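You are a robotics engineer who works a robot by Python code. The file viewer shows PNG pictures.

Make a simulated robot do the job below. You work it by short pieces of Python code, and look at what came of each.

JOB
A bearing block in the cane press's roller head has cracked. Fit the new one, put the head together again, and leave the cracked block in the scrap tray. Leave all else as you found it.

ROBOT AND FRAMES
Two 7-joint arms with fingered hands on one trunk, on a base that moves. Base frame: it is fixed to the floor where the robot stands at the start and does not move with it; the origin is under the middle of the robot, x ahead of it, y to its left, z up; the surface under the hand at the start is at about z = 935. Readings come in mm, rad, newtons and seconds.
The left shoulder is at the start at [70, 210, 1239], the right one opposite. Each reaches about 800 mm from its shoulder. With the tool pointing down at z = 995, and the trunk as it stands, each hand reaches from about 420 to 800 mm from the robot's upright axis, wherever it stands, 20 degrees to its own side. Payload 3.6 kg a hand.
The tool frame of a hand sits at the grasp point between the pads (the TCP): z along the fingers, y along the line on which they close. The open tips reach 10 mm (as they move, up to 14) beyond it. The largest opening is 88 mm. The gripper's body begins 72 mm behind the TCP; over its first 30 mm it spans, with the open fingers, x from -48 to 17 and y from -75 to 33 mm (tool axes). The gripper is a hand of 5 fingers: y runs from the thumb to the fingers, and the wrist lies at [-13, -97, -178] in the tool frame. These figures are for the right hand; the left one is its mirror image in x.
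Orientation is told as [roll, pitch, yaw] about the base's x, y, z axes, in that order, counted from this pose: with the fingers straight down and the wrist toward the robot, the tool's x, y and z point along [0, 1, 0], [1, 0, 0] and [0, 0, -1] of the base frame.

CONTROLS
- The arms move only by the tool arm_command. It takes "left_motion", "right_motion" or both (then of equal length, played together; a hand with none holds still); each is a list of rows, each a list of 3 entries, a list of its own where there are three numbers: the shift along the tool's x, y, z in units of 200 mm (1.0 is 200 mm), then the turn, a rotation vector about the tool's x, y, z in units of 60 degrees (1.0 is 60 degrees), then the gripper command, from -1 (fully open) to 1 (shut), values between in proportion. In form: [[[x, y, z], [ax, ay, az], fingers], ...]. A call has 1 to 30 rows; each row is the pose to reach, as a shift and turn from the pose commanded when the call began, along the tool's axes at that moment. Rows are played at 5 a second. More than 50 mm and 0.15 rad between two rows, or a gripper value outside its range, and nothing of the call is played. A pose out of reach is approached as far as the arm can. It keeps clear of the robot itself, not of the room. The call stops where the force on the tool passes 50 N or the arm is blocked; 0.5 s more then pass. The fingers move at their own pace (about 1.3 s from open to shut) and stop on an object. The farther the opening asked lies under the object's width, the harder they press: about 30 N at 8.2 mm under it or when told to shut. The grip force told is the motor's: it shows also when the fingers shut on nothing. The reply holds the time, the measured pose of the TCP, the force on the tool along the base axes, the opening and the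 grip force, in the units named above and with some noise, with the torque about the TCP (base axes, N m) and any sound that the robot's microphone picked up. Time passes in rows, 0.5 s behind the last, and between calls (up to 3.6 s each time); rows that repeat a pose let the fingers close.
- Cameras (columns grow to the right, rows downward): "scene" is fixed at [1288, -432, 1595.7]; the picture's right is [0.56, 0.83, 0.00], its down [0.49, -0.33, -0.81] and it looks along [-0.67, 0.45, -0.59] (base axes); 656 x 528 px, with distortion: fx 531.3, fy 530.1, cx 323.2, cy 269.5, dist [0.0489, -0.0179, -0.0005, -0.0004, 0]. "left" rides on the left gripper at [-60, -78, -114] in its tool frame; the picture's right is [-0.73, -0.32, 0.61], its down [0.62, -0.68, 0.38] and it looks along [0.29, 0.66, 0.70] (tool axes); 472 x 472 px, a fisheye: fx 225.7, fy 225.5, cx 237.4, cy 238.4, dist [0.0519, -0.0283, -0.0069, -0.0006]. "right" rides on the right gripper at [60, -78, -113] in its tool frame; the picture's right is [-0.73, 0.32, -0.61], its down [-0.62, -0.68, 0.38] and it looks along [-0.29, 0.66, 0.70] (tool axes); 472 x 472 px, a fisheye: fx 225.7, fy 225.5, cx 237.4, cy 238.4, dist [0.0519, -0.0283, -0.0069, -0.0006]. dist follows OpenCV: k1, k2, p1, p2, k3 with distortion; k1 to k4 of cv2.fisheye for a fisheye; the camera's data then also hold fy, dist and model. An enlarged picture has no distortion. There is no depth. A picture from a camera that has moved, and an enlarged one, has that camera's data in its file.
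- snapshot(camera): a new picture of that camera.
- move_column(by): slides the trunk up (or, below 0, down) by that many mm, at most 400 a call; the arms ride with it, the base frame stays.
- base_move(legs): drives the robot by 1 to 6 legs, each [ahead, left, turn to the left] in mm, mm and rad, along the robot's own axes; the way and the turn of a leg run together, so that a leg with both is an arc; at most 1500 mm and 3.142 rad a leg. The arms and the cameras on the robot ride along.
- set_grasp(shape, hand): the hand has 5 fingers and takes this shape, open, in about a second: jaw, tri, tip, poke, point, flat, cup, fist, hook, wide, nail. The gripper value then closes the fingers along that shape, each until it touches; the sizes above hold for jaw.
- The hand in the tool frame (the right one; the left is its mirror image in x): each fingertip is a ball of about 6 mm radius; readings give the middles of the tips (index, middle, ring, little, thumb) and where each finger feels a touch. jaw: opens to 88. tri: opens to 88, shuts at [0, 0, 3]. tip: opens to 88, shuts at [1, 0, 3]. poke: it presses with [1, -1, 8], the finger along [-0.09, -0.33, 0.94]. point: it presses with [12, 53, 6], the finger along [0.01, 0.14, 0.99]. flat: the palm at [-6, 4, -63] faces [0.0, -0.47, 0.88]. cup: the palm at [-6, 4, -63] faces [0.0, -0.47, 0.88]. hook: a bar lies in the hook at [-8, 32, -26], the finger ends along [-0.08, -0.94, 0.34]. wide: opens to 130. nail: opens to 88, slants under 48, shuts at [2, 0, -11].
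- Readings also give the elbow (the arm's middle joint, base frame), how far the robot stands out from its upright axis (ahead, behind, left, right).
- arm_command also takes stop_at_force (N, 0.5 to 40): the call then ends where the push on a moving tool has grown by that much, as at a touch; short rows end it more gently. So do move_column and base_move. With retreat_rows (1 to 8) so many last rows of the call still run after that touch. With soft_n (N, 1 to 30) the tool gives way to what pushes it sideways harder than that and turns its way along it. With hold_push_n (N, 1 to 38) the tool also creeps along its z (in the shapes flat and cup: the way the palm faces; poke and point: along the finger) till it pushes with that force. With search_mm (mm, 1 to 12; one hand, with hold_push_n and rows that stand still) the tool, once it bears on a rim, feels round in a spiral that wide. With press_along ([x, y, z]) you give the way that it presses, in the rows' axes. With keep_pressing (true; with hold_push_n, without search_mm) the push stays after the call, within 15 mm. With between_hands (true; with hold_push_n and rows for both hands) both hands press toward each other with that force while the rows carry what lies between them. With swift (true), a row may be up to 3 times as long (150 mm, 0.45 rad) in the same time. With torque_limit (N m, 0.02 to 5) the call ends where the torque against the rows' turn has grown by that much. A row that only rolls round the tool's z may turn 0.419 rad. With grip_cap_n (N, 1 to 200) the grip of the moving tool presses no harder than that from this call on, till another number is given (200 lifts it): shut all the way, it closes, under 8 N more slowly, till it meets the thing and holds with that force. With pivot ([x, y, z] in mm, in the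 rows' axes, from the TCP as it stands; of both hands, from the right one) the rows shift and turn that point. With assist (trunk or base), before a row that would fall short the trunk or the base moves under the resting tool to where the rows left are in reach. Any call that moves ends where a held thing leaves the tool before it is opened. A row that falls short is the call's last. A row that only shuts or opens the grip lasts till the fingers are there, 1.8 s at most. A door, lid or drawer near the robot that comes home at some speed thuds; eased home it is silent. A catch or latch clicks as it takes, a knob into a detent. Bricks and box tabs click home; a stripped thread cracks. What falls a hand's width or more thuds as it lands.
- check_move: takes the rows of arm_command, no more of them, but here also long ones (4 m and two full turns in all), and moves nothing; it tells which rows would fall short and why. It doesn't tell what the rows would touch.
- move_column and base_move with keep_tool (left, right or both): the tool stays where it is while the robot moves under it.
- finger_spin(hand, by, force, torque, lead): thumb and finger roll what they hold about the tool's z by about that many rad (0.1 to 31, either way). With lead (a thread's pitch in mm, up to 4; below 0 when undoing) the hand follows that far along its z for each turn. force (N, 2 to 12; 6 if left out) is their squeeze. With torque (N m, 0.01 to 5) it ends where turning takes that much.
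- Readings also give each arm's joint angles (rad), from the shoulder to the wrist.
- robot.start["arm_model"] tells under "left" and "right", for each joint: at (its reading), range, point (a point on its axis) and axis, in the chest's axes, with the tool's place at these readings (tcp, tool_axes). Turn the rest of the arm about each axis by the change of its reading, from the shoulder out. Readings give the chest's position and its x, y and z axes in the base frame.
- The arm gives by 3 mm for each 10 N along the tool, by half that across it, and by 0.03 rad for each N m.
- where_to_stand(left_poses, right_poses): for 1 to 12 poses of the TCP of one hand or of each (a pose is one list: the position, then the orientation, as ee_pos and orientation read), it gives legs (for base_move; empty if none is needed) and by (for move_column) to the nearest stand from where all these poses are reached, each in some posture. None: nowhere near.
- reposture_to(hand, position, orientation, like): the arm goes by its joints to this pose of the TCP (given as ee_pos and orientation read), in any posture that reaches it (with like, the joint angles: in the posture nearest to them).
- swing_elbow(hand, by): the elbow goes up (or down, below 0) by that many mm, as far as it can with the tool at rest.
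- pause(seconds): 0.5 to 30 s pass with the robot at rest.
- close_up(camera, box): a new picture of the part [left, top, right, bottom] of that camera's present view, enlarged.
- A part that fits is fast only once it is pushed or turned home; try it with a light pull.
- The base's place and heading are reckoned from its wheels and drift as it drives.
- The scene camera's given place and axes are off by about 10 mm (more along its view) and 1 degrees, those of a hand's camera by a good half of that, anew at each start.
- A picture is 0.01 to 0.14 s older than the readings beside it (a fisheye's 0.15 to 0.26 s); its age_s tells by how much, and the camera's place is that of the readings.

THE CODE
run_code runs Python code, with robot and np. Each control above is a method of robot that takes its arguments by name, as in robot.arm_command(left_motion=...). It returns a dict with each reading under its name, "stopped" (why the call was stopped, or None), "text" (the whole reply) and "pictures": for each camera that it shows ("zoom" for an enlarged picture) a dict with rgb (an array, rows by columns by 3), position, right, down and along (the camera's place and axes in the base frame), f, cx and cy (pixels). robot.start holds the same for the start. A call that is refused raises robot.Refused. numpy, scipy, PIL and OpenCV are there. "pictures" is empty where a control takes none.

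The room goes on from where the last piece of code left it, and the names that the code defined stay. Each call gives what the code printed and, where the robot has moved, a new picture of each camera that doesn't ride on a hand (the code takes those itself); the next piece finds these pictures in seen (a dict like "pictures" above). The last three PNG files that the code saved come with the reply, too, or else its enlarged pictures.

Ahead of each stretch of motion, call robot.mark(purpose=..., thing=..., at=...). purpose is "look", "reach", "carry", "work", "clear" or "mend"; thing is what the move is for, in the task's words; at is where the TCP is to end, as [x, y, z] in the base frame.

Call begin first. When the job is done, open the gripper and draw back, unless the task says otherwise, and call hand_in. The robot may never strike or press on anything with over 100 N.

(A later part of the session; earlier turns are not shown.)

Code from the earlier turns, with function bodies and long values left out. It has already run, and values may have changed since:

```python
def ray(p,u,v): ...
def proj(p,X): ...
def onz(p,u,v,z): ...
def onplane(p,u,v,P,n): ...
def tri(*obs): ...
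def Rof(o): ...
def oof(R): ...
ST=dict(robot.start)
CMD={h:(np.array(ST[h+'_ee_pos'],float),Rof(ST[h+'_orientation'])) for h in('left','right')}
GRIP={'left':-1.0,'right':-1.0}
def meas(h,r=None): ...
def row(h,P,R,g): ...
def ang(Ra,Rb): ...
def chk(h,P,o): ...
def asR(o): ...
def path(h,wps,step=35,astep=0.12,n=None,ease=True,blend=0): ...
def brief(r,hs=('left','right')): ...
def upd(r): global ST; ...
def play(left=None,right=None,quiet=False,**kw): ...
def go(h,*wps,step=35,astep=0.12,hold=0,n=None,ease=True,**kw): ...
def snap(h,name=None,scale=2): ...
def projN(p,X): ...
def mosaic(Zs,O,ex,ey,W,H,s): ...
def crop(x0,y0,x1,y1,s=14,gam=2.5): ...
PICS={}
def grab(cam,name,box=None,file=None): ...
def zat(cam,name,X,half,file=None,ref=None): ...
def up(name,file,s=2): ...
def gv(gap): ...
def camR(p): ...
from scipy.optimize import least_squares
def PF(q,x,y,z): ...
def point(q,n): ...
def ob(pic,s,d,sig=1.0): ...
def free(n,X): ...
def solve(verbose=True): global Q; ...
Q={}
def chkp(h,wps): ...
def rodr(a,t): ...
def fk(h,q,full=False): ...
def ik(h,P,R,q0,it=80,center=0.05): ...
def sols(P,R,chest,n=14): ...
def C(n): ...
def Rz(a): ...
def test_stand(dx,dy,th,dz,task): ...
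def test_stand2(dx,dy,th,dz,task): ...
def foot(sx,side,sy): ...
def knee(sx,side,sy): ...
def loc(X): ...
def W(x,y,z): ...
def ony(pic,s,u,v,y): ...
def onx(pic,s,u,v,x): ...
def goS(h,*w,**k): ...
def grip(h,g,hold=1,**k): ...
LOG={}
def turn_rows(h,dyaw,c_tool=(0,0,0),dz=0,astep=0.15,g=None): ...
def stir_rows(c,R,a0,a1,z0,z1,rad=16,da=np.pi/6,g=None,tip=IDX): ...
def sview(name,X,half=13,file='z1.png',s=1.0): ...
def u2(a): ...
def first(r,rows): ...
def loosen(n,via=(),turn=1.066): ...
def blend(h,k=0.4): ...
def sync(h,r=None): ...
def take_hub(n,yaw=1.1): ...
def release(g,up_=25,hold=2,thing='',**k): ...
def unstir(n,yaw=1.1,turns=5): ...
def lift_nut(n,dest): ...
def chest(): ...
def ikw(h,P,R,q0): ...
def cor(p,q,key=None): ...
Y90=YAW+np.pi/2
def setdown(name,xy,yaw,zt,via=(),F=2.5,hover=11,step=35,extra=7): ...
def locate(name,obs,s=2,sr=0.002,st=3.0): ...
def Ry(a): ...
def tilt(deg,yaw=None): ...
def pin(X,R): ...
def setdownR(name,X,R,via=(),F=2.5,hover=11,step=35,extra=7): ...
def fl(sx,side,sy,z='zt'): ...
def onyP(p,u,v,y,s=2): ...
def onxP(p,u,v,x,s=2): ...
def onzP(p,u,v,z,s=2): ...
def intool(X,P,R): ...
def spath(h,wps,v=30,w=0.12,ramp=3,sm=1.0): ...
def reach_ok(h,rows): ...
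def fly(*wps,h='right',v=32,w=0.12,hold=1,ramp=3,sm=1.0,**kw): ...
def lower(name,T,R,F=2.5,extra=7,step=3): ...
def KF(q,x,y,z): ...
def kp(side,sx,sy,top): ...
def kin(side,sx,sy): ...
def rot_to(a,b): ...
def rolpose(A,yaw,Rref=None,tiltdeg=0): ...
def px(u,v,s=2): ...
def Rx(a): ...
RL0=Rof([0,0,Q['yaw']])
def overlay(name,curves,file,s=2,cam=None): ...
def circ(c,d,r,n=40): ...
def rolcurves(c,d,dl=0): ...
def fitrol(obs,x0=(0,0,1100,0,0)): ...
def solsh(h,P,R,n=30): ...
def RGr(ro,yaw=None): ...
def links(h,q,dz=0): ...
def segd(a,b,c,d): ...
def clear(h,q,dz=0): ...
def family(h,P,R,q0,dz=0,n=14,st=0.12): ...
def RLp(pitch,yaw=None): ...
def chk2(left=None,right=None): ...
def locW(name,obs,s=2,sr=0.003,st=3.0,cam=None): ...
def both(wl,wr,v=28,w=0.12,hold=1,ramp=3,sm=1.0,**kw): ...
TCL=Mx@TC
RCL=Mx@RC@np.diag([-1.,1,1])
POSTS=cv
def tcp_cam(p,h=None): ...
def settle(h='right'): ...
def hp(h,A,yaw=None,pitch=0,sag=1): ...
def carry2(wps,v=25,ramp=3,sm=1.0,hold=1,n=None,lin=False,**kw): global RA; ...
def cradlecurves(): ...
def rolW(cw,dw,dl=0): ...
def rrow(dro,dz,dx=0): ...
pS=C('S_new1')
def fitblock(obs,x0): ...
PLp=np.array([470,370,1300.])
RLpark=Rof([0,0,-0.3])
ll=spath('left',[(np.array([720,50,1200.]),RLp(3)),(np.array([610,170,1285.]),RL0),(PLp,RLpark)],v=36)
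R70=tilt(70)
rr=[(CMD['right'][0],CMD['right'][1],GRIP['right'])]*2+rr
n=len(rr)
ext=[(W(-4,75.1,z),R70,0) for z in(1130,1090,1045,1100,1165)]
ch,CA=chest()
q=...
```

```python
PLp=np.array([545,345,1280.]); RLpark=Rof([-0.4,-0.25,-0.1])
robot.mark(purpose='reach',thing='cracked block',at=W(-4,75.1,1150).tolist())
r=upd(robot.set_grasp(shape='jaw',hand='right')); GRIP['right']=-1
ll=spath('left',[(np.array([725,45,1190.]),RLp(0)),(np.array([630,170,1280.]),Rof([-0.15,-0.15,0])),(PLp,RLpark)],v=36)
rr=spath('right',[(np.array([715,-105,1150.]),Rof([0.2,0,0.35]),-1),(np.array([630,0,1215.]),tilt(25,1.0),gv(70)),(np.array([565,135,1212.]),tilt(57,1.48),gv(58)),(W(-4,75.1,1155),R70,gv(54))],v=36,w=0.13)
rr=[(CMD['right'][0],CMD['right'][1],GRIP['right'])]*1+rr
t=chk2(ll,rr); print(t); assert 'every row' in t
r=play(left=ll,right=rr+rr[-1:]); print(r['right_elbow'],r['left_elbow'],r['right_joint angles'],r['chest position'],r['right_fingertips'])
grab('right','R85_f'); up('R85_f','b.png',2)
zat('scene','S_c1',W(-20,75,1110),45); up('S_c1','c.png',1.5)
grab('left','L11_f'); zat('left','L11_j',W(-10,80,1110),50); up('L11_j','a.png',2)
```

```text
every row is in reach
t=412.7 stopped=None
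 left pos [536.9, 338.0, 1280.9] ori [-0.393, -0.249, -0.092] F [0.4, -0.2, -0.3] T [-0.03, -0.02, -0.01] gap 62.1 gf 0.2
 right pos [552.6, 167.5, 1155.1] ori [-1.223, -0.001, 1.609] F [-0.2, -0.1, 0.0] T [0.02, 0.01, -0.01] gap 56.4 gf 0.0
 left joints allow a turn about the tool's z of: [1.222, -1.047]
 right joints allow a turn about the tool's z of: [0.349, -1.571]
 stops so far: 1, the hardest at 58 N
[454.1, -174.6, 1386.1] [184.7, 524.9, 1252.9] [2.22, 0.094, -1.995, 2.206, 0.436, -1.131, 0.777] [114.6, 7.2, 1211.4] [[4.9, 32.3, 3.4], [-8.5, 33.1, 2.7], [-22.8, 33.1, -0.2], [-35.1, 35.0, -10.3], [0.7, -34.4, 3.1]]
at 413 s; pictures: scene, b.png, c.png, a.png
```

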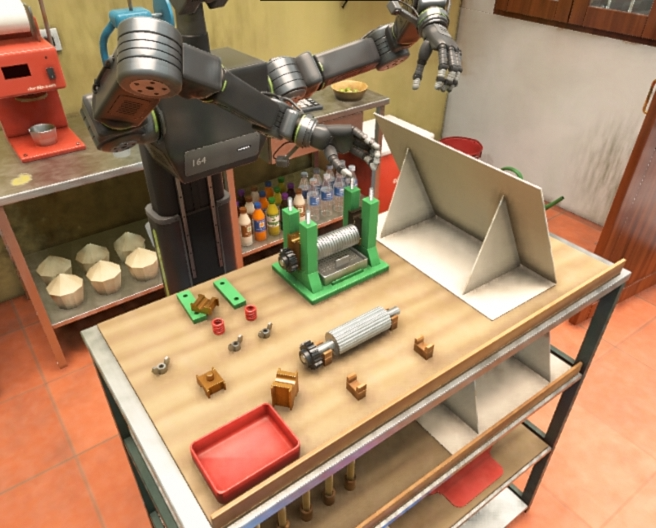

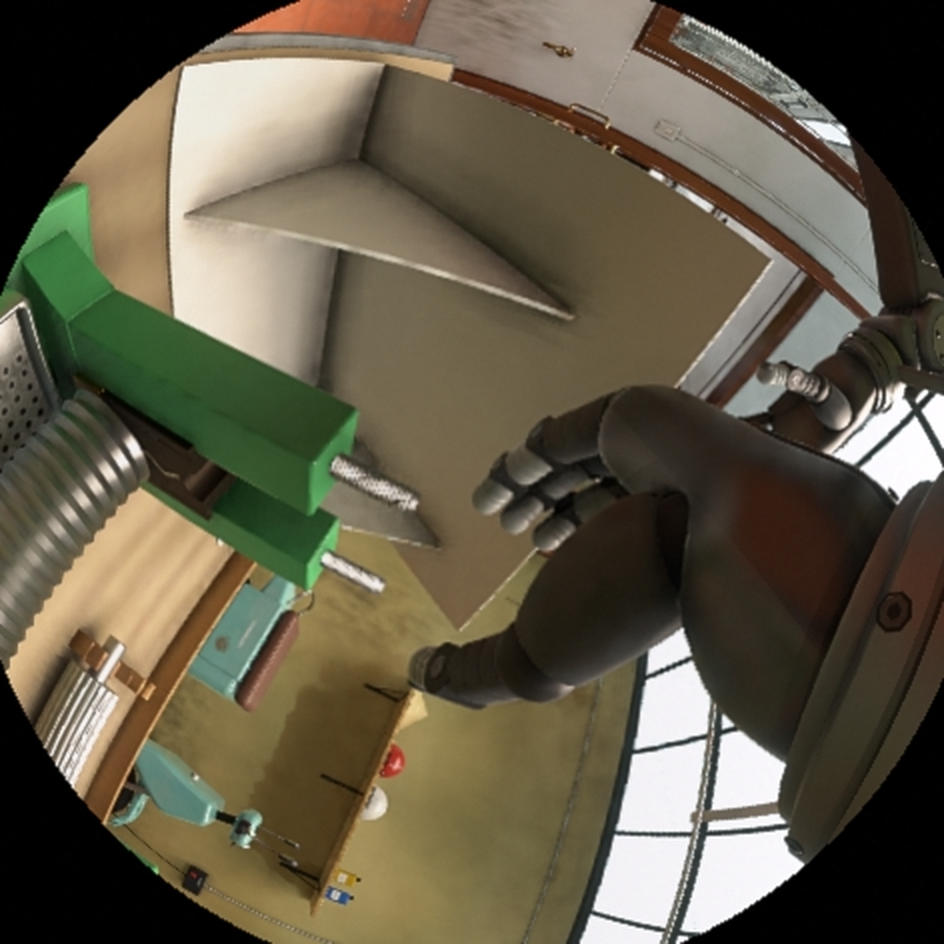

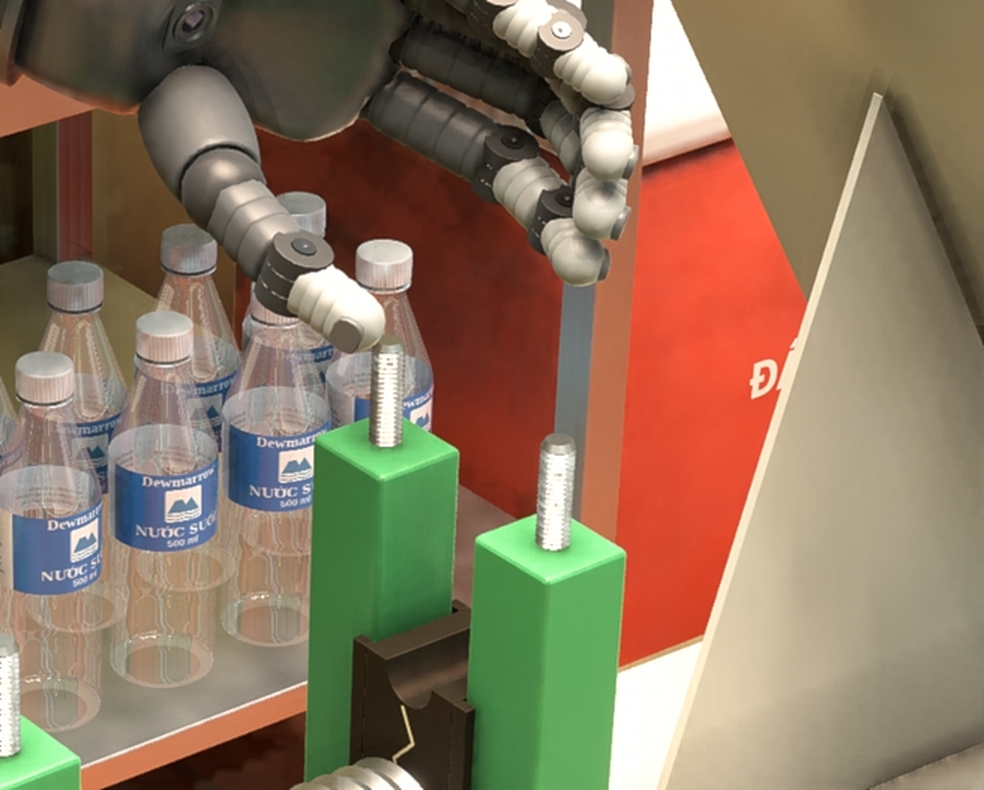

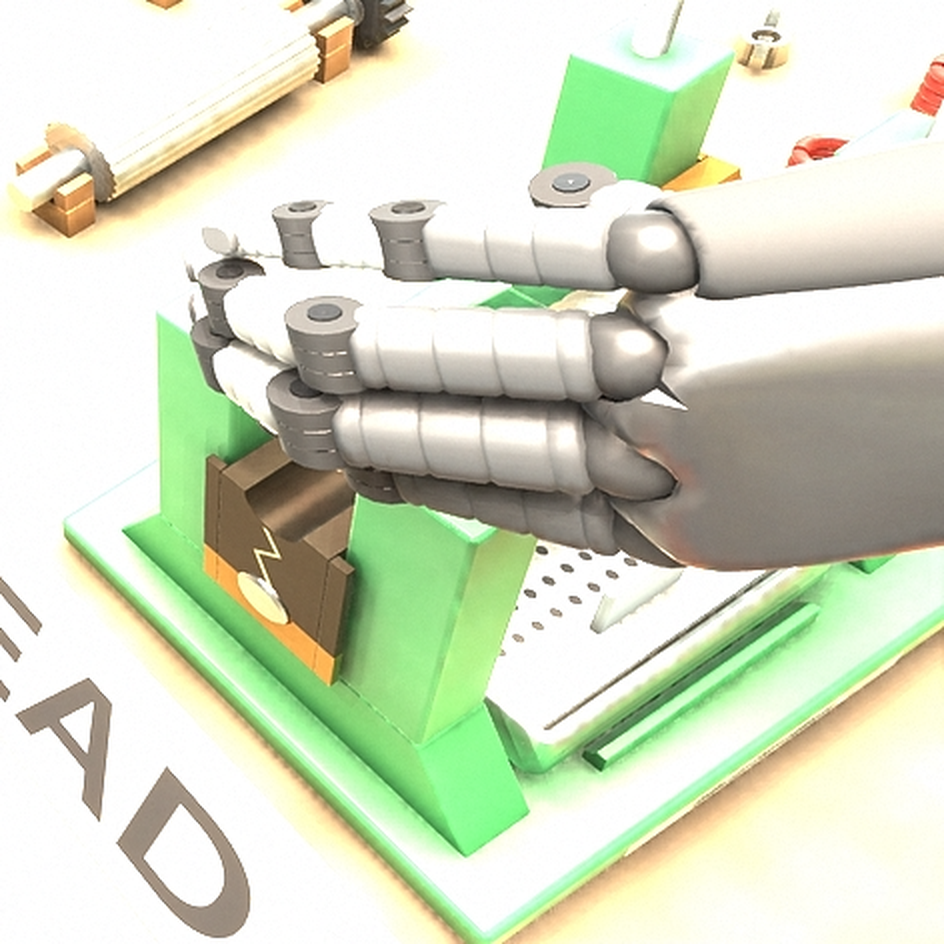

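```python
pB=C('S_brd')
tip=onz(pB,*px(365,552,1.5),945); back=onz(pB,*px(532,483,1.5),945); n=np.cross(back-tip,[0,0,1]); n/=np.linalg.norm(n)
apex=onplane(pB,*px(447,281,1.5),tip,n); print('gusset',loc(tip),loc(back),loc(apex))
tip2=onz(pB,*px(615,725,1.5),945); back2=onz(pB,*px(790,633,1.5),945); n2=np.cross(back2-tip2,[0,0,1]); apex2=onplane(pB,*px(738,424,1.5),tip2,n2); print('gusset2',loc(tip2),loc(back2),loc(apex2))
print(tri((pB,*px(345,174,1.5)),(C('R85_f'),*px(770,262))),tri((pB,*px(850,403,1.5)),(C('R85_f'),*px(460,631))))
sync('right'); print(settle('right'),CMD['right'][0])
zat('right','R85_p',W(0,75,1100),80); overlay('R85_p',POSTS,'a.png',2,cam=cor(PICS['R85_p'],Q))
```

```text
gusset [-33.7 169.3 945. ] [-32.  346.1 945. ] [ -33.1  226.7 1148.4]
gusset2 [219.4 164.5 945. ] [221.6 342.7 945. ] [ 220.1  224.3 1147.8]
(array([ 443.3,  284.4, 1207.2]), [0.2, 0.2]) (array([ 861.5,  292.8, 1207.8]), [0.5, 0.5])
[ 552.52  167.49 1152.59] [ 552.57  167.49 1154.1 ]
at 413 s; pictures: a.png
```

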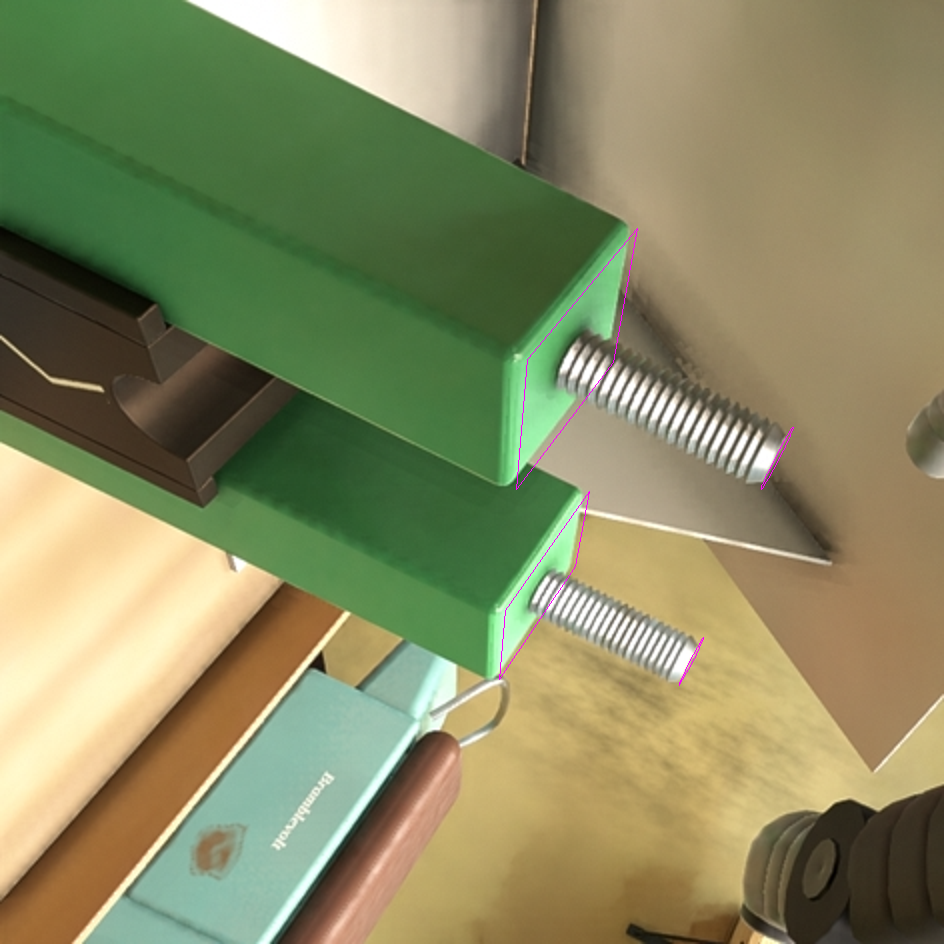

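```python
BE=(np.array([443,284,1207.]),np.array([861,293,1208.])); ZP=1101.6
T=W(-5,75.1,1046)
robot.mark(purpose='reach',thing='cracked block',at=T.tolist())
r=go('right',(W(-6,75.1,1130),R70,gv(52)),(W(-6,75.1,1090),R70,gv(50)),step=16,ease=False,quiet=True); assert not r['stopped']
r=go('right',(T,R70,gv(50)),step=5,ease=False,stop_at_force=4)
print(loc(settle()),loc(meas('right')[0]),r['right_joint angles'],r['right_elbow'])
zat('right','R86_p',W(-10,70,1060),80); up('R86_p','a.png',2)
zat('scene','S_c2',W(-20,75,1065),32); up('S_c2','c.png',1.5)
zat('left','L12_j',W(-10,85,1060),32); up('L12_j','b.png',2)
```

```text
t=416.8 stopped=None
 right pos [557.4, 166.6, 1046.8] ori [-1.221, -0.002, 1.601] F [-0.1, 0.4, -0.7] T [-0.01, 0.01, -0.04] gap 50.6 gf 0.0
 right joints allow a turn about the tool's z of: [0.175, -0.873]
 stops so far: 1, the hardest at 58 N
[  -3.6   74.5 1045.1] [  -3.1   75.3 1046.8] [1.869, 0.045, -2.112, 2.155, 0.127, -1.299, 0.773] [499.3, -155.2, 1285.6]
at 417 s; pictures: scene, a.png, c.png, b.png
```

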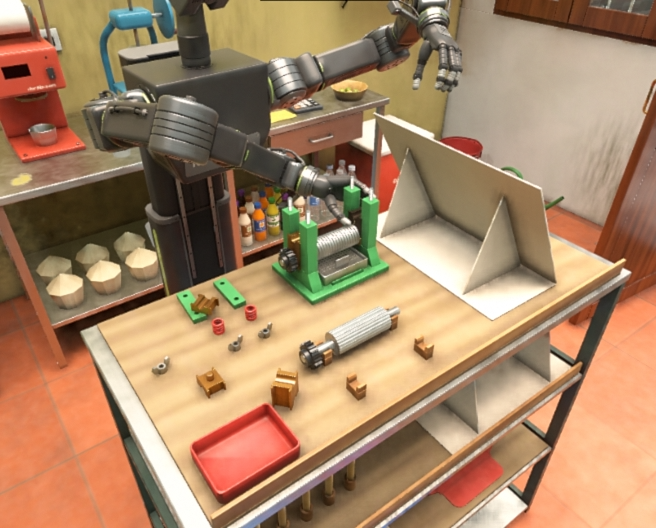

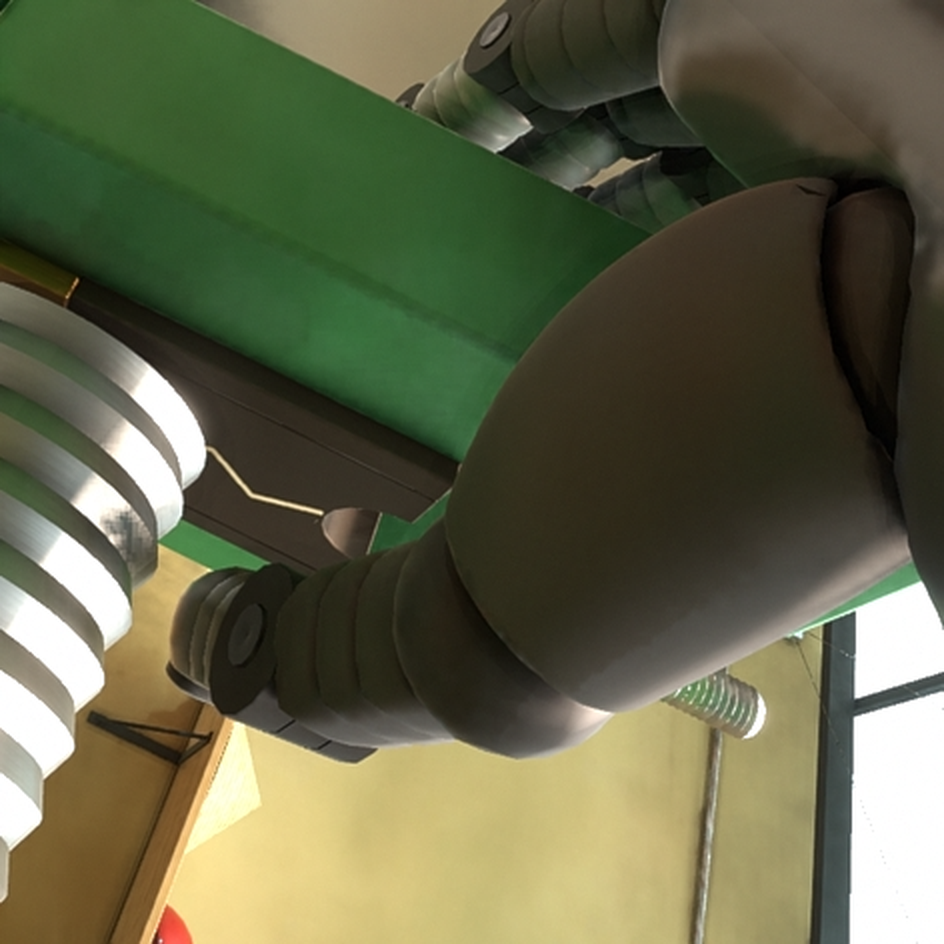

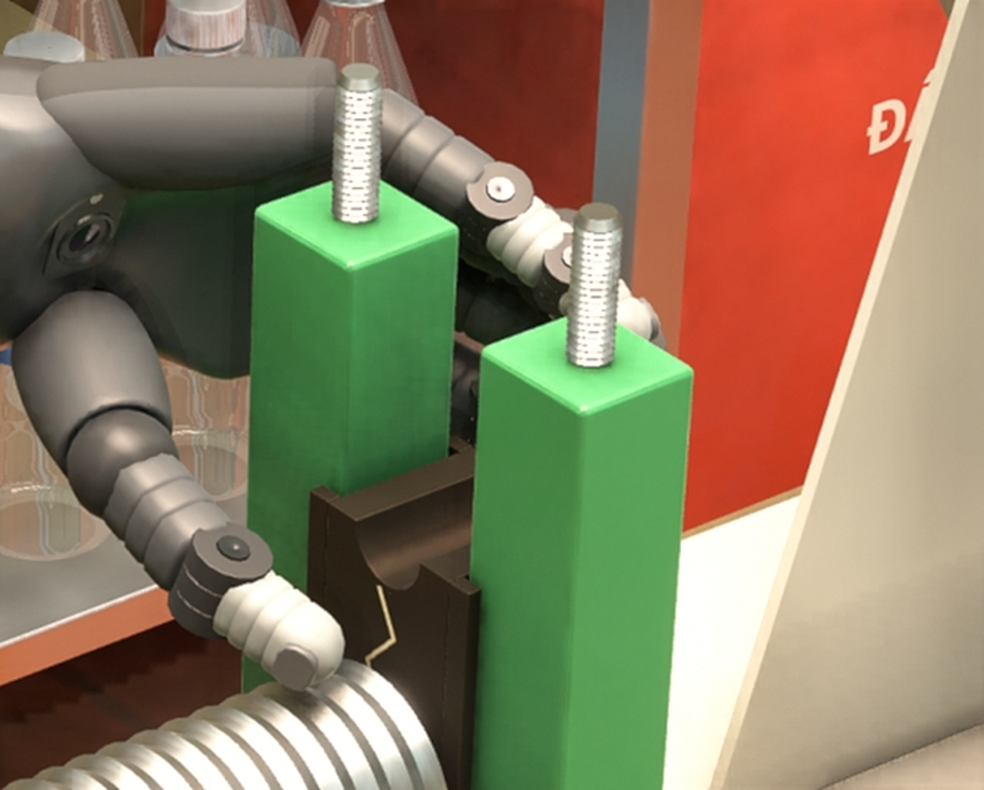

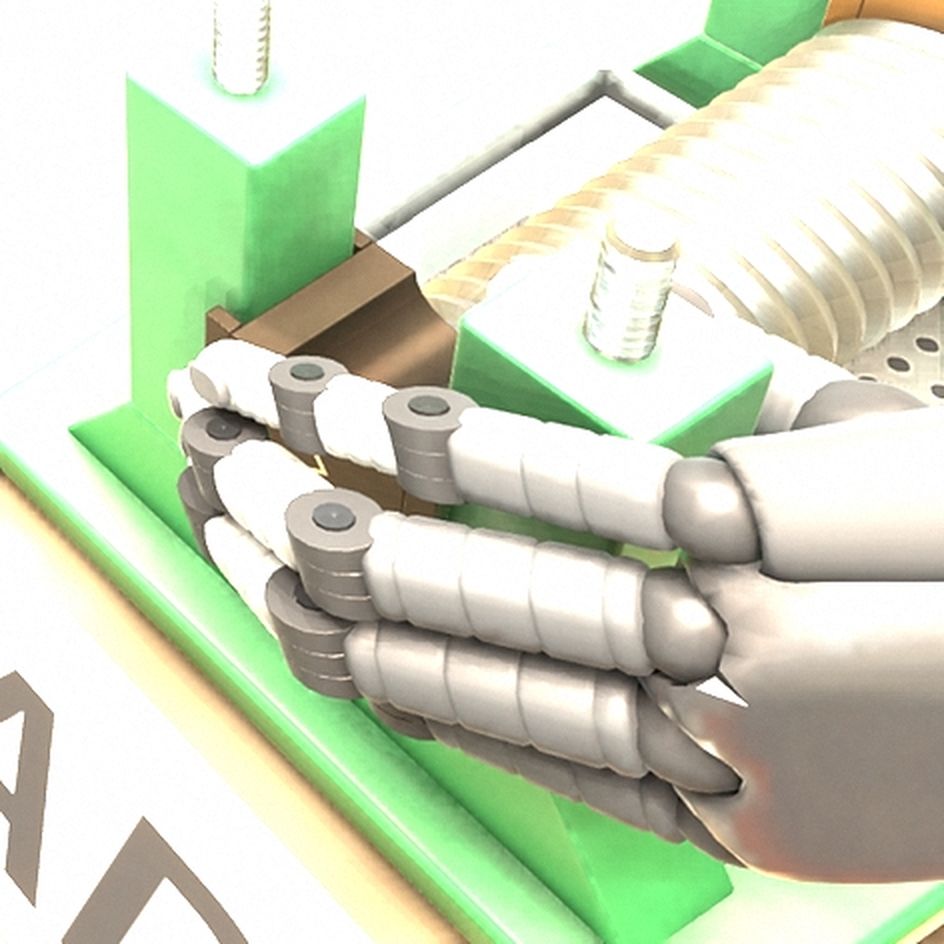

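```python
r=grip('right',gv(26),hold=2,grip_cap_n=16); print(r['right_fingertips'])
zat('scene','S_c3',W(-20,75,1065),32); up('S_c3','c.png',1.5)
```

```text
t=418.6 stopped=None
 right pos [557.4, 167.1, 1046.7] ori [-1.221, -0.002, 1.601] F [0.0, 0.4, -0.9] T [0.02, 0.03, 0.0] gap 27.3 gf 6.3
 left_mean force: [-0.05, -0.22, -0.08]
 right_mean force: [0.14, -0.25, 0.13]
 right_touch: [[5.3, 15.7, 3.6], [-6.9, 16.5, 4.3], None, None, [0.2, -15.2, 2.1]]
 right joints allow a turn about the tool's z of: [0.175, -0.873]
 stops so far: 1, the hardest at 58 N
[[4.7, 20.4, 2.8], [-10.2, 20.3, 2.7], [-23.1, 14.2, 0.8], [-36.0, 16.5, -10.0], [-0.5, -19.2, 1.7]]
at 419 s; pictures: scene, c.png
```

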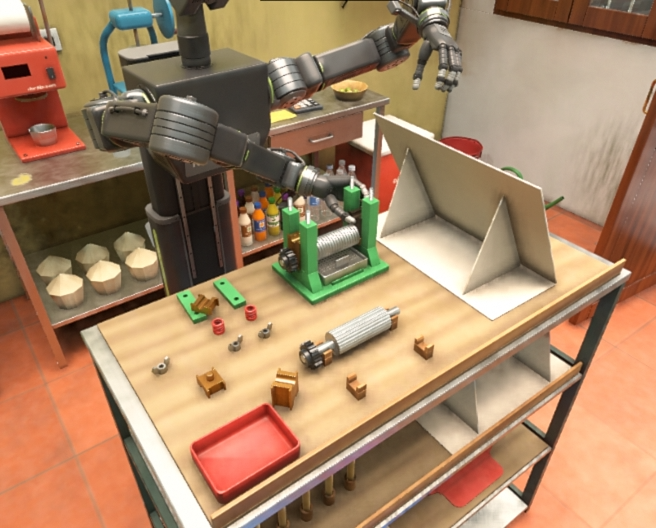

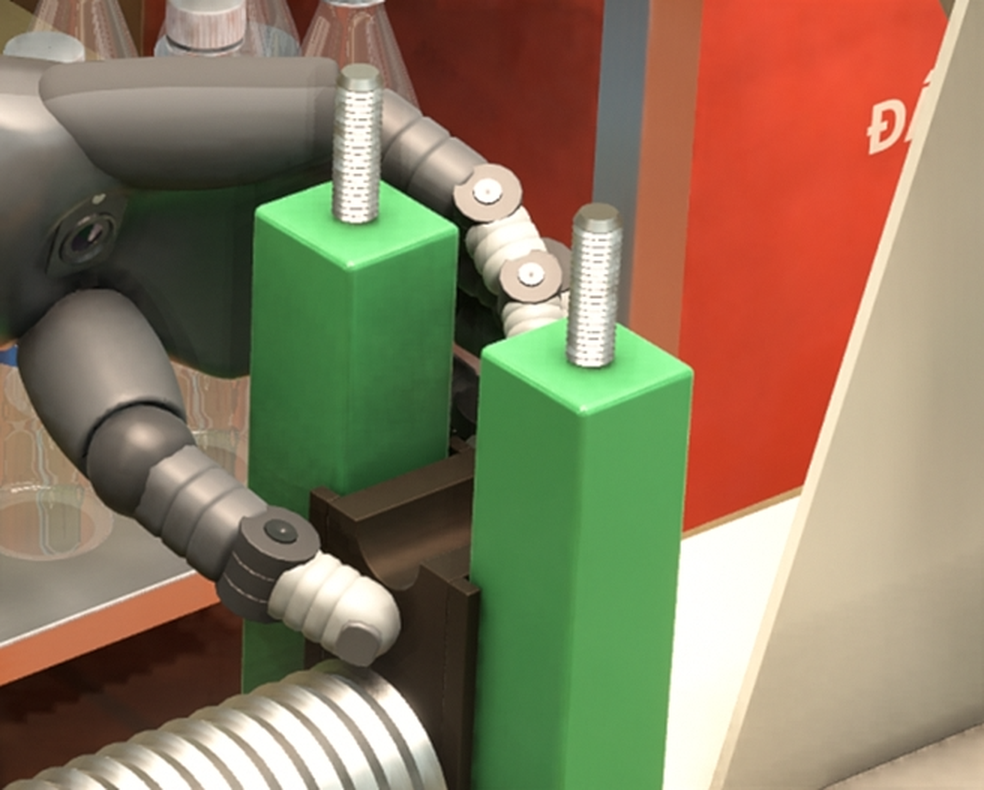

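```python
r=grip('right',gv(22.5),hold=1,grip_cap_n=14); print(r['right_fingertips'])
P0,R0_=CMD['right']; LOG['crk']=(P0.copy(),R0_.copy())
robot.mark(purpose='carry',thing='cracked block',at=(P0+[0,0,105]).tolist())
r=go('right',(P0+[0,0,40],R0_),step=5,ease=False,stop_at_force=9)
print(r['right_fingertips'])
zat('scene','S_c4',W(-20,75,1085),32); up('S_c4','c.png',1.5)
```

```text
t=419.7 stopped=None
 right pos [557.3, 167.1, 1046.9] ori [-1.221, -0.002, 1.601] F [-0.7, -0.3, 0.7] T [0.03, -0.01, 0.02] gap 25.9 gf 8.4
 left_mean force: [0.0, -0.09, 0.13]
 right_mean force: [-0.13, 0.25, 0.36]
 right_touch: [[4.4, 15.7, 2.3], [-7.0, 15.2, 3.8], None, None, [-0.1, -15.0, 1.4]]
 right joints allow a turn about the tool's z of: [0.175, -0.873]
 stops so far: 1, the hardest at 58 N
[[4.7, 20.4, 2.8], [-10.2, 20.3, 2.7], [-23.1, 14.2, 0.8], [-36.0, 16.5, -10.0], [0.3, -19.3, 1.6]]
t=422.0 stopped=None
 right pos [557.0, 165.6, 1087.0] ori [-1.219, -0.002, 1.601] F [0.5, -1.7, -4.0] T [-0.02, 0.02, 0.01] gap 24.6 gf 11.6
 right_touch: [[5.2, 16.6, 3.8], [-10.0, 16.7, 8.1], None, None, [1.5, -15.6, 1.6]]
 right joints allow a turn about the tool's z of: [0.175, -1.047]
 stops so far: 1, the hardest at 58 N
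[[4.5, 19.5, 4.5], [-8.4, 18.2, 3.0], [-23.0, 11.7, -0.4], [-35.9, 15.1, -10.5], [0.9, -19.4, 2.1]]
at 422 s; pictures: scene, c.png
```

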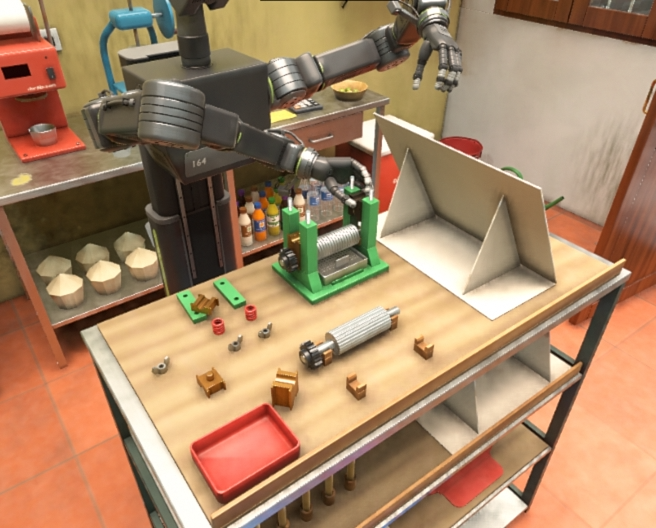

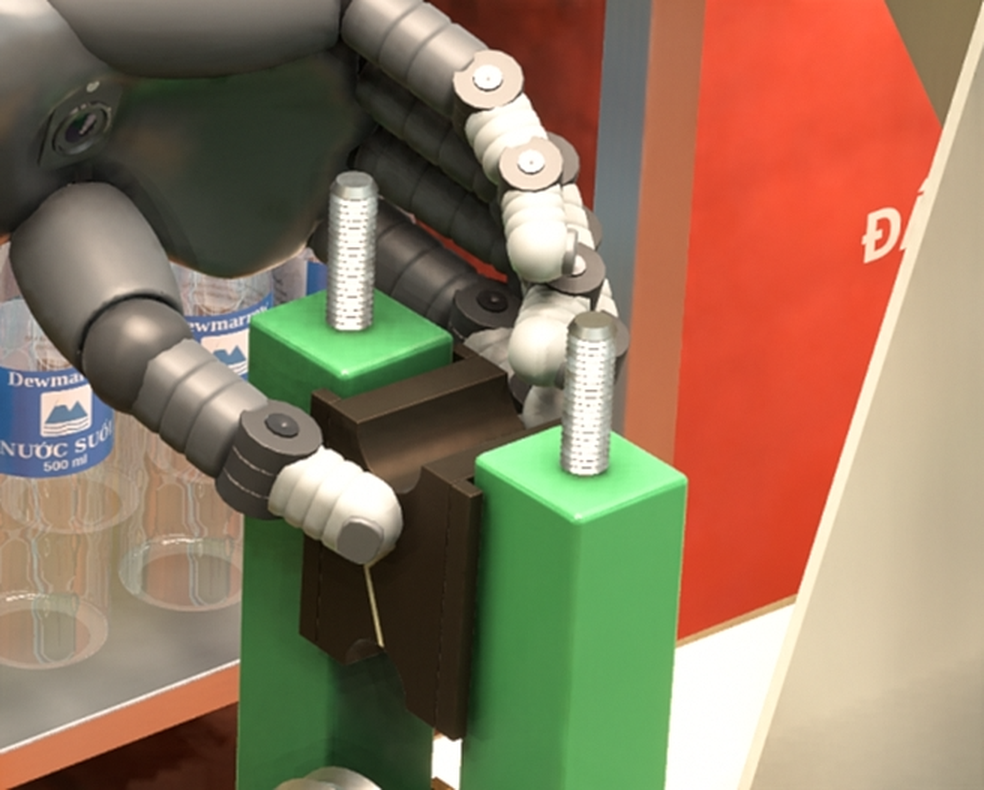

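```python
print(onyP(C('S_c3'),311,490,59.3,1.5),onyP(C('S_c4'),313,392,59.3,1.5),onyP(C('S_c4'),469,496,59.3,1.5),onyP(C('S_c4'),300,634,59.3,1.5),onyP(C('S_c4'),452,738,59.3,1.5))
zat('left','L13_j',W(-5,88,1085),22); up('L13_j','b.png',2)
zat('right','R87_p',W(0,60,1085),55); up('R87_p','a.png',2)
print(loc(meas('right')[0]))
```

```text
[ -19.9   59.3 1059.6] [ -20.    59.3 1098.4] [  20.2   59.3 1097.2] [ -21.2   59.3 1052.1] [  19.1   59.3 1051.5]
[  -3.6   74.4 1087. ]
at 422 s; pictures: b.png, a.png
```

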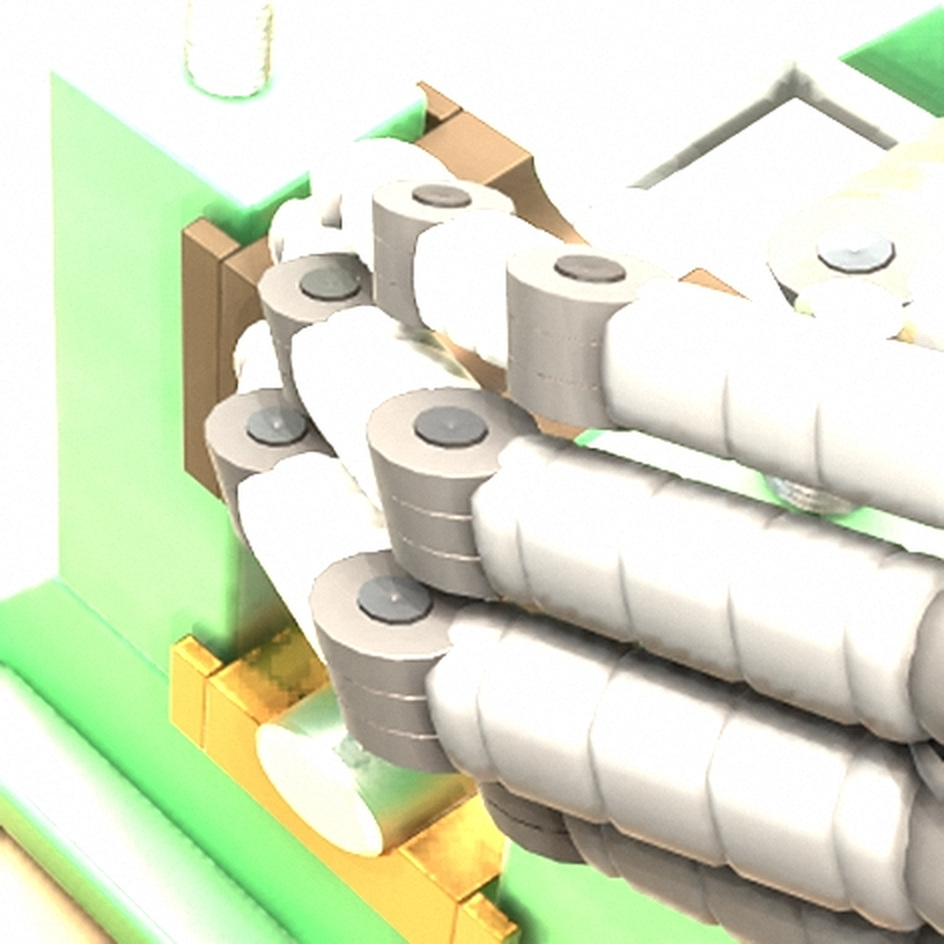

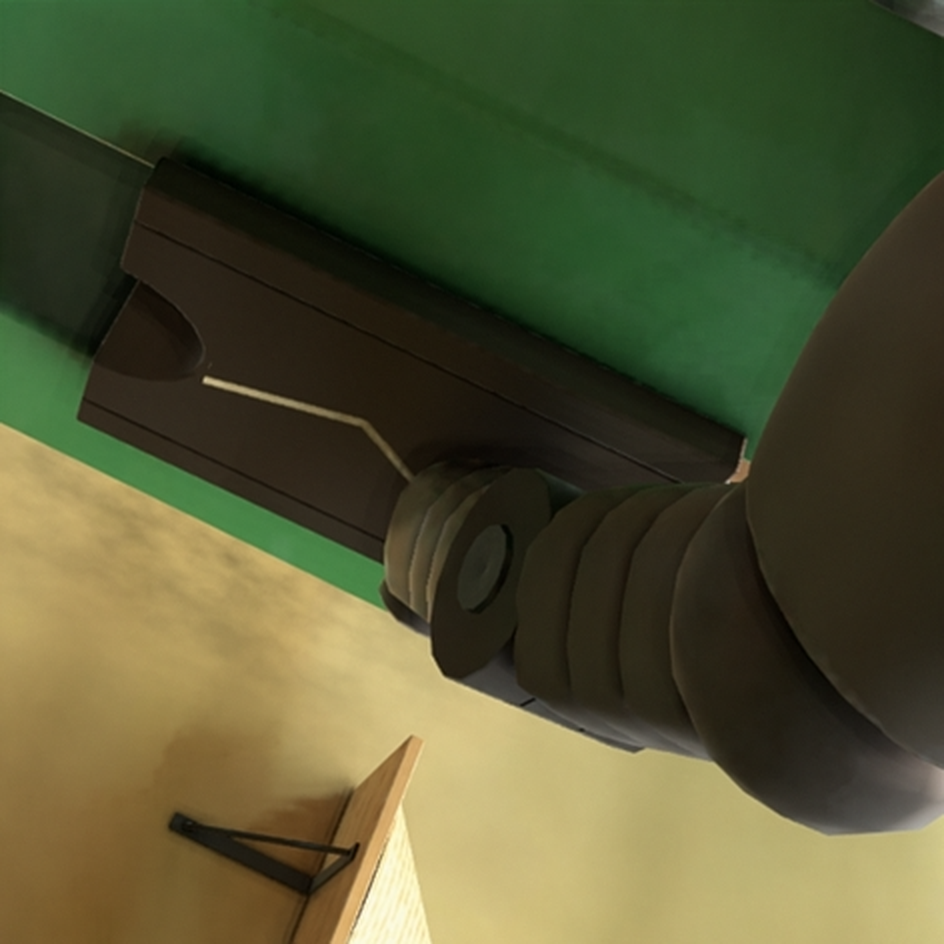

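```python
P0,R0_=LOG['crk']
r=go('right',(P0+[0,0,112],R0_),step=9,ease=False,stop_at_force=9) if False else fly((P0+[0,0,118],R0_),v=12,ramp=2,hold=0)
print(r['right_fingertips'])
zat('scene','S_c5',W(-10,75,1140),32); up('S_c5','c.png',1.5)
zat('scene','S_tray',np.array([850,-265,960.]),62); up('S_tray','a.png',1.5)
```

```text
t=424.4 stopped=None
 right pos [555.5, 165.3, 1164.2] ori [-1.219, 0.0, 1.601] F [0.3, 0.2, -4.0] T [0.0, -0.04, 0.0] gap 25.9 gf 10.3
 right_touch: [[5.2, 15.6, 2.3], [-11.1, 16.0, 8.5], None, None, [-0.4, -16.6, 2.5]]
 right joints allow a turn about the tool's z of: [0.349, -1.745]
 stops so far: 1, the hardest at 58 N
[[5.2, 19.5, 2.7], [-8.4, 18.2, 3.0], [-23.0, 11.7, -0.4], [-35.9, 15.1, -10.5], [0.0, -19.7, 2.0]]
at 424 s; pictures: scene, c.png, a.png
```

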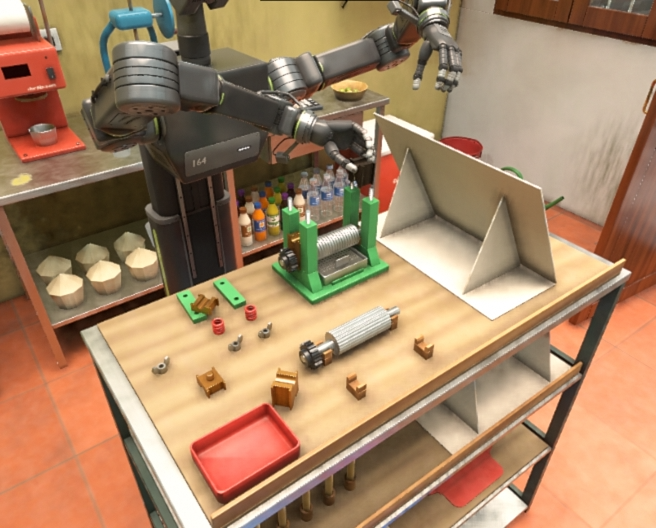

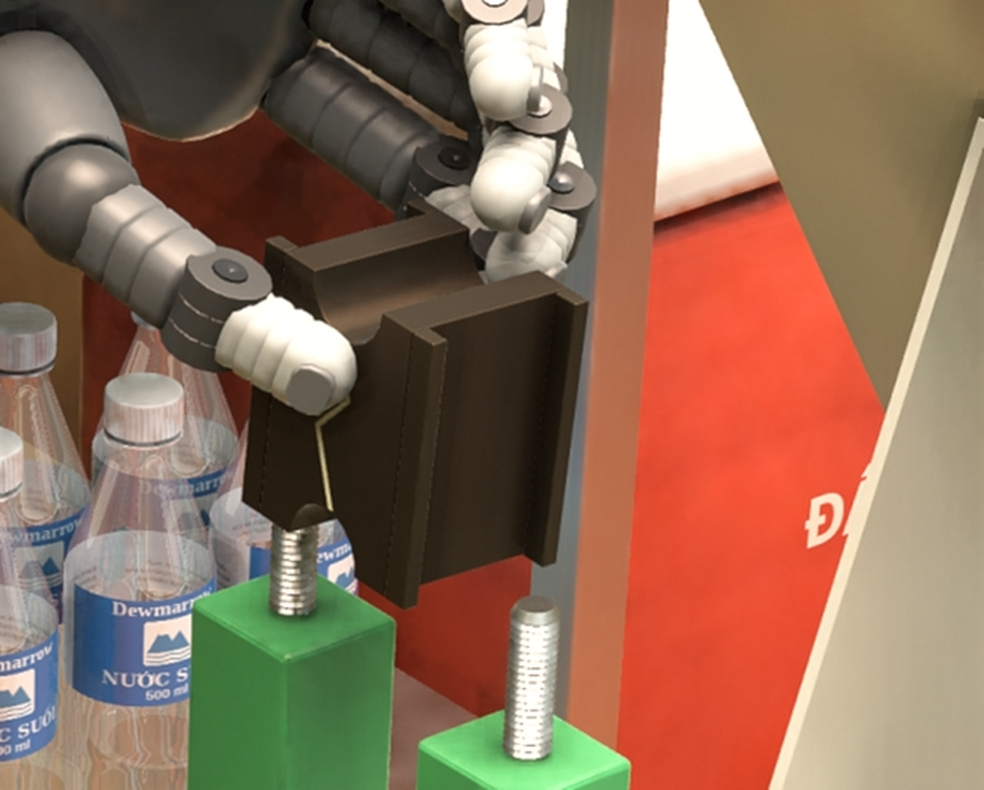

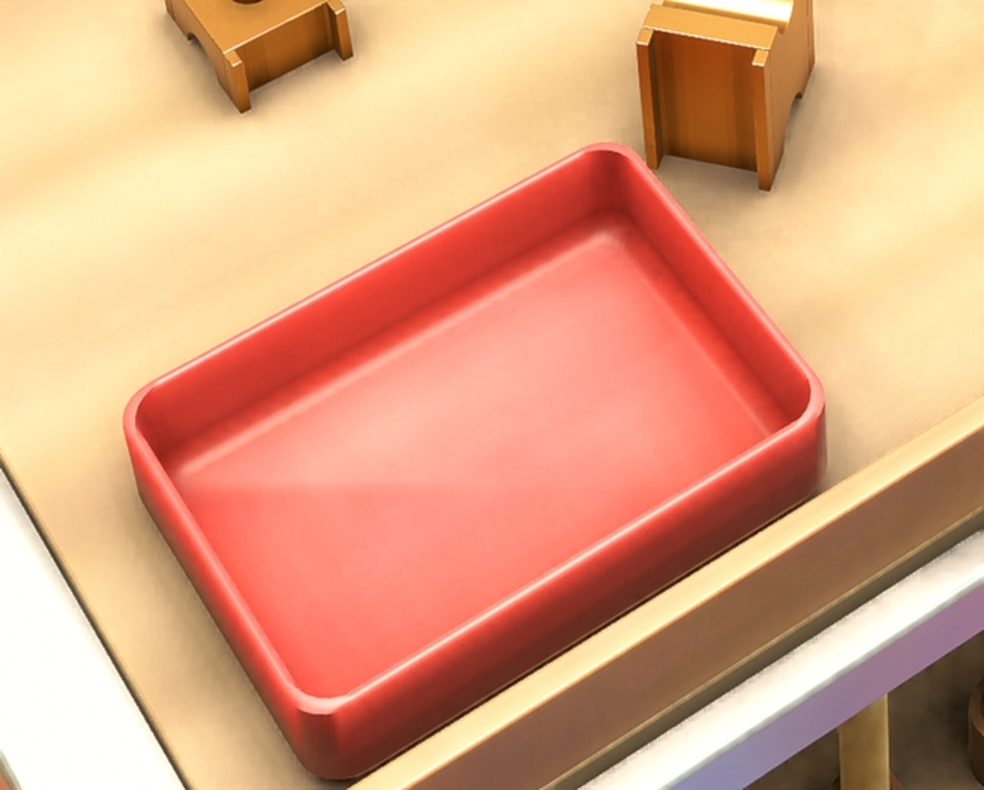

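```python
pT=C('S_tray'); b0=onz(pT,*px(330,779,1.5),943); zr=onplane(pT,*px(318,713,1.5),b0,[1,0,0]); print(b0,zr)
TC4=np.array([onz(pT,*px(u,v,1.5),zr[2]) for u,v in((115,405),(612,133),(838,400),(315,725))]); print(TC4.round(),TC4.mean(0))
RTr=tilt(-12,0.75); TT=np.array([TC4.mean(0)[0]-3,TC4.mean(0)[1]+8,1010])
wp=[(W(0,68,1195),tilt(60)),(np.array([640,40,1215.]),tilt(32,1.3)),(np.array([770,-150,1140.]),tilt(5,0.9)),(TT+[0,0,45],RTr),(TT,RTr)]
rows=spath('right',wp,v=28,w=0.1,ramp=4); print(len(rows),chk2(right=rows+[(TT-[0,0,38],RTr,0)]))
q=np.array(ST['right_joint angles']); ch,CA=chest()
for P,R,g in rows[::3]+[(TT-[0,0,38],RTr,0)]:
    q,e,mg,_=ik('right',CA.T@(P-ch),CA.T@R,q,center=0.02); print(P.round(),q.round(2),round(e,1),clear('right',q),(P+R@[63.5,-86,-121]).round())
```

```text
[ 909.69 -323.16  943.  ] [ 909.69 -322.92  967.35]
[[ 818. -328.  967.]
 [ 813. -200.  967.]
 [ 906. -196.  967.]
 [ 912. -325.  967.]] [ 862.13 -262.24  967.35]
28 right hand would fall short: row 23, 24, 25, 26, 27, 28, 29 (row 23: the arm is stretched; short by 10.0 mm and 0.017 rad; no clear posture reaches the last pose from here; it does with the base 100.0 mm ahead and 0.0 to the left; with assist the robot looks for a place from which the rows are in reach)
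[ 557.  166. 1165.] [ 2.06  0.18 -1.85  2.19  0.46 -1.19  0.55] 0.0 (array([ 478., -196., 1346.]), 227, 179) [ 424.   76. 1147.]
[ 566.  152. 1194.] [ 2.08  0.29 -1.72  2.13  0.78 -1.05  0.39] 0.0 (array([ 472., -230., 1353.]), 249, 205) [ 430.   64. 1201.]
[ 605.   93. 1206.] [ 2.06  0.47 -1.65  2.02  1.13 -1.01  0.22] 0.0 (array([ 465., -282., 1344.]), 305, 220) [ 464.   25. 1246.]
[ 646.   32. 1211.] [ 2.04  0.59 -1.63  1.86  1.44 -1.04  0.04] 0.0 (array([ 457., -317., 1331.]), 363, 247) [ 509.  -18. 1281.]
[ 690.  -33. 1186.] [ 1.94  0.71 -1.6   1.73  1.54 -1.05 -0.07] 0.0 (array([ 453., -350., 1299.]), 416, 256) [ 559.  -70. 1273.]
[ 734.  -97. 1161.] [ 1.84  0.77 -1.57  1.52  1.67 -1.08 -0.21] 0.0 (array([ 451., -365., 1274.]), 474, 285) [ 613. -125. 1264.]
[ 778. -159. 1132.] [ 1.74  0.75 -1.53  1.19  1.8  -1.14 -0.38] 0.0 (array([ 459., -359., 1252.]), 536, 333) [ 669. -182. 1248.]
[ 824. -213. 1089.] [ 1.61  0.57 -1.39  0.61  1.91 -1.26 -0.7 ] 0.0 (array([ 487., -311., 1227.]), 535, 334) [ 726. -240. 1215.]
[ 858. -253. 1038.] [ 1.56  0.36 -1.26  0.03  1.92 -1.37 -0.98] 41.8 (array([ 505., -249., 1215.]), 514, 279) [ 770. -285. 1169.]
[ 859. -254. 1010.] [ 1.51  0.36 -1.19  0.03  1.87 -1.34 -1.01] 43.3 (array([ 505., -249., 1202.]), 514, 276) [ 771. -286. 1142.]
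[ 859. -254.  972.] [ 1.44  0.36 -1.12  0.03  1.83 -1.29 -1.05] 48.0 (array([ 504., -249., 1185.]), 514, 272) [ 771. -286. 1104.]
at 424 s; pictures: scene
```

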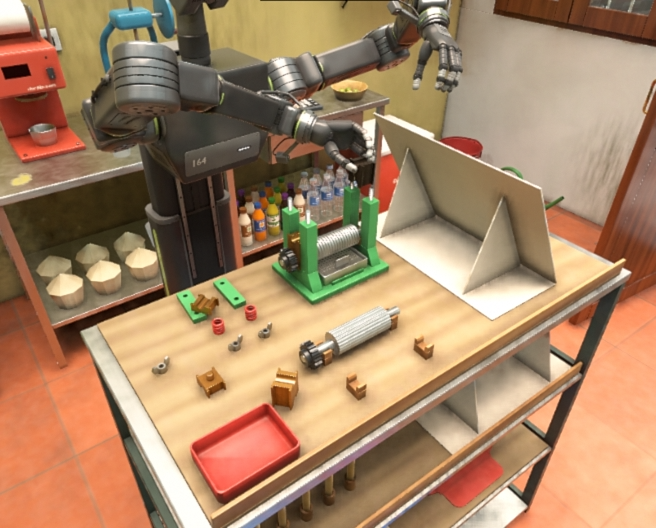

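```python
for yaw in (0.04,0.3):
  for pit in (0,-6):
    for x in (850,858):
        R=Rz(yaw)@Ry(np.radians(pit))@Rx(np.radians(14))@Rof([0,0,0]); P=np.array([x,-258,974.])
        q,e,mg,_=ikw('right',P,R,[1.6,0.6,-1.5,0.8,1.6,-1.0,0.2]); print(yaw,pit,x,q.round(2),round(e,1),round(mg,2),(R@[0,0,1]).round(2))
print((tilt(-14,0.04)@[0,0,1]).round(2))
for dz in(0,28):
  for yaw in (0.75,):
    q,e,mg,_=ikw('right',np.array([806,-164,979.-dz]),Rof([0,0,yaw]),[1.6,0.6,-1.5,0.8,1.6,-1.0,0.2]); print('new',dz,q.round(2),round(e,1),round(mg,2))
```

```text
0.04 0 850 [ 1.32  0.7  -1.25  0.83  1.45 -0.88  0.2 ] 0.0 0.53 [-0.01  0.24 -0.97]
0.04 0 858 [ 1.32  0.65 -1.23  0.74  1.46 -0.89  0.14] 0.0 0.53 [-0.01  0.24 -0.97]
0.04 -6 850 [ 1.27  0.77 -1.24  0.98  1.38 -0.76  0.27] 0.0 0.65 [ 0.09  0.25 -0.96]
0.04 -6 858 [ 1.27  0.73 -1.22  0.9   1.4  -0.77  0.22] 0.0 0.65 [ 0.09  0.25 -0.96]
0.3 0 850 [ 1.33  0.56 -1.1   0.5   1.62 -1.02 -0.36] 0.0 0.4 [-0.07  0.23 -0.97]
0.3 0 858 [ 1.4   0.42 -1.    0.19  1.59 -1.04 -0.54] 0.6 0.16 [-0.07  0.23 -0.97]
0.3 -6 850 [ 1.25  0.67 -1.06  0.72  1.62 -0.91 -0.3 ] 0.0 0.51 [ 0.03  0.26 -0.96]
0.3 -6 858 [ 1.27  0.61 -1.03  0.61  1.62 -0.92 -0.37] 0.0 0.49 [ 0.03  0.26 -0.96]
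[-0.01  0.24 -0.97]
new 0 [ 1.35  0.68 -1.32  1.05  1.58 -0.97 -0.37] 0.0 0.45
new 28 [ 1.28  0.66 -1.28  1.03  1.56 -0.93 -0.4 ] 0.0 0.48
at 424 s; pictures: none, as the robot has not moved
```

```python
RTr=Rz(0.04)@Ry(np.radians(-3))@Rx(np.radians(14))@Rof([0,0,0]); TT=np.array([857,-262,1000.])
wp=[(W(0,68,1195),tilt(60)),(np.array([640,40,1215.]),tilt(32,1.15)),(np.array([760,-150,1140.]),tilt(5,0.45)),(TT+[-6,3,50],RTr),(TT,RTr)]
robot.mark(purpose='carry',thing='cracked block',at=(TT-[0,0,26]).tolist())
r=fly(*wp,v=28,w=0.1,ramp=4,hold=1); print(r['right_fingertips'])
settle()
zat('scene','S_c6',TT-[0,0,15],45); up('S_c6','c.png',1.5)
```

```text
t=426.3 stopped=stopped in row 7 (right hand): the held thing left the tool; the commanded pose is now the measured one
 right pos [573.7, 140.8, 1196.5] ori [-0.964, -0.015, 1.531] F [0.3, -1.0, 0.2] T [-0.03, -0.01, -0.02] gap 21.1 gf 0.0
 right joints allow a turn about the tool's z of: [0.698, -1.92]
 stops so far: 1, the hardest at 58 N
 stopped in row 7 (right hand): the held thing left the tool; the commanded pose is now the measured one
Traceback (most recent call last):
  File "code143", line 4, in <module>
    r=fly(*wp,v=28,w=0.1,ramp=4,hold=1); print(r['right_fingertips'])
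  File "code87", line 24, in fly
    r=play(**{h:rows+rows[-1:]*hold},**kw); assert not r['stopped'],r['stopped']; return r
                                                   ^^^^^^^^^^^^^^^^
AssertionError: stopped in row 7 (right hand): the held thing left the tool; the commanded pose is now the measured one
at 426 s; pictures: scene
```

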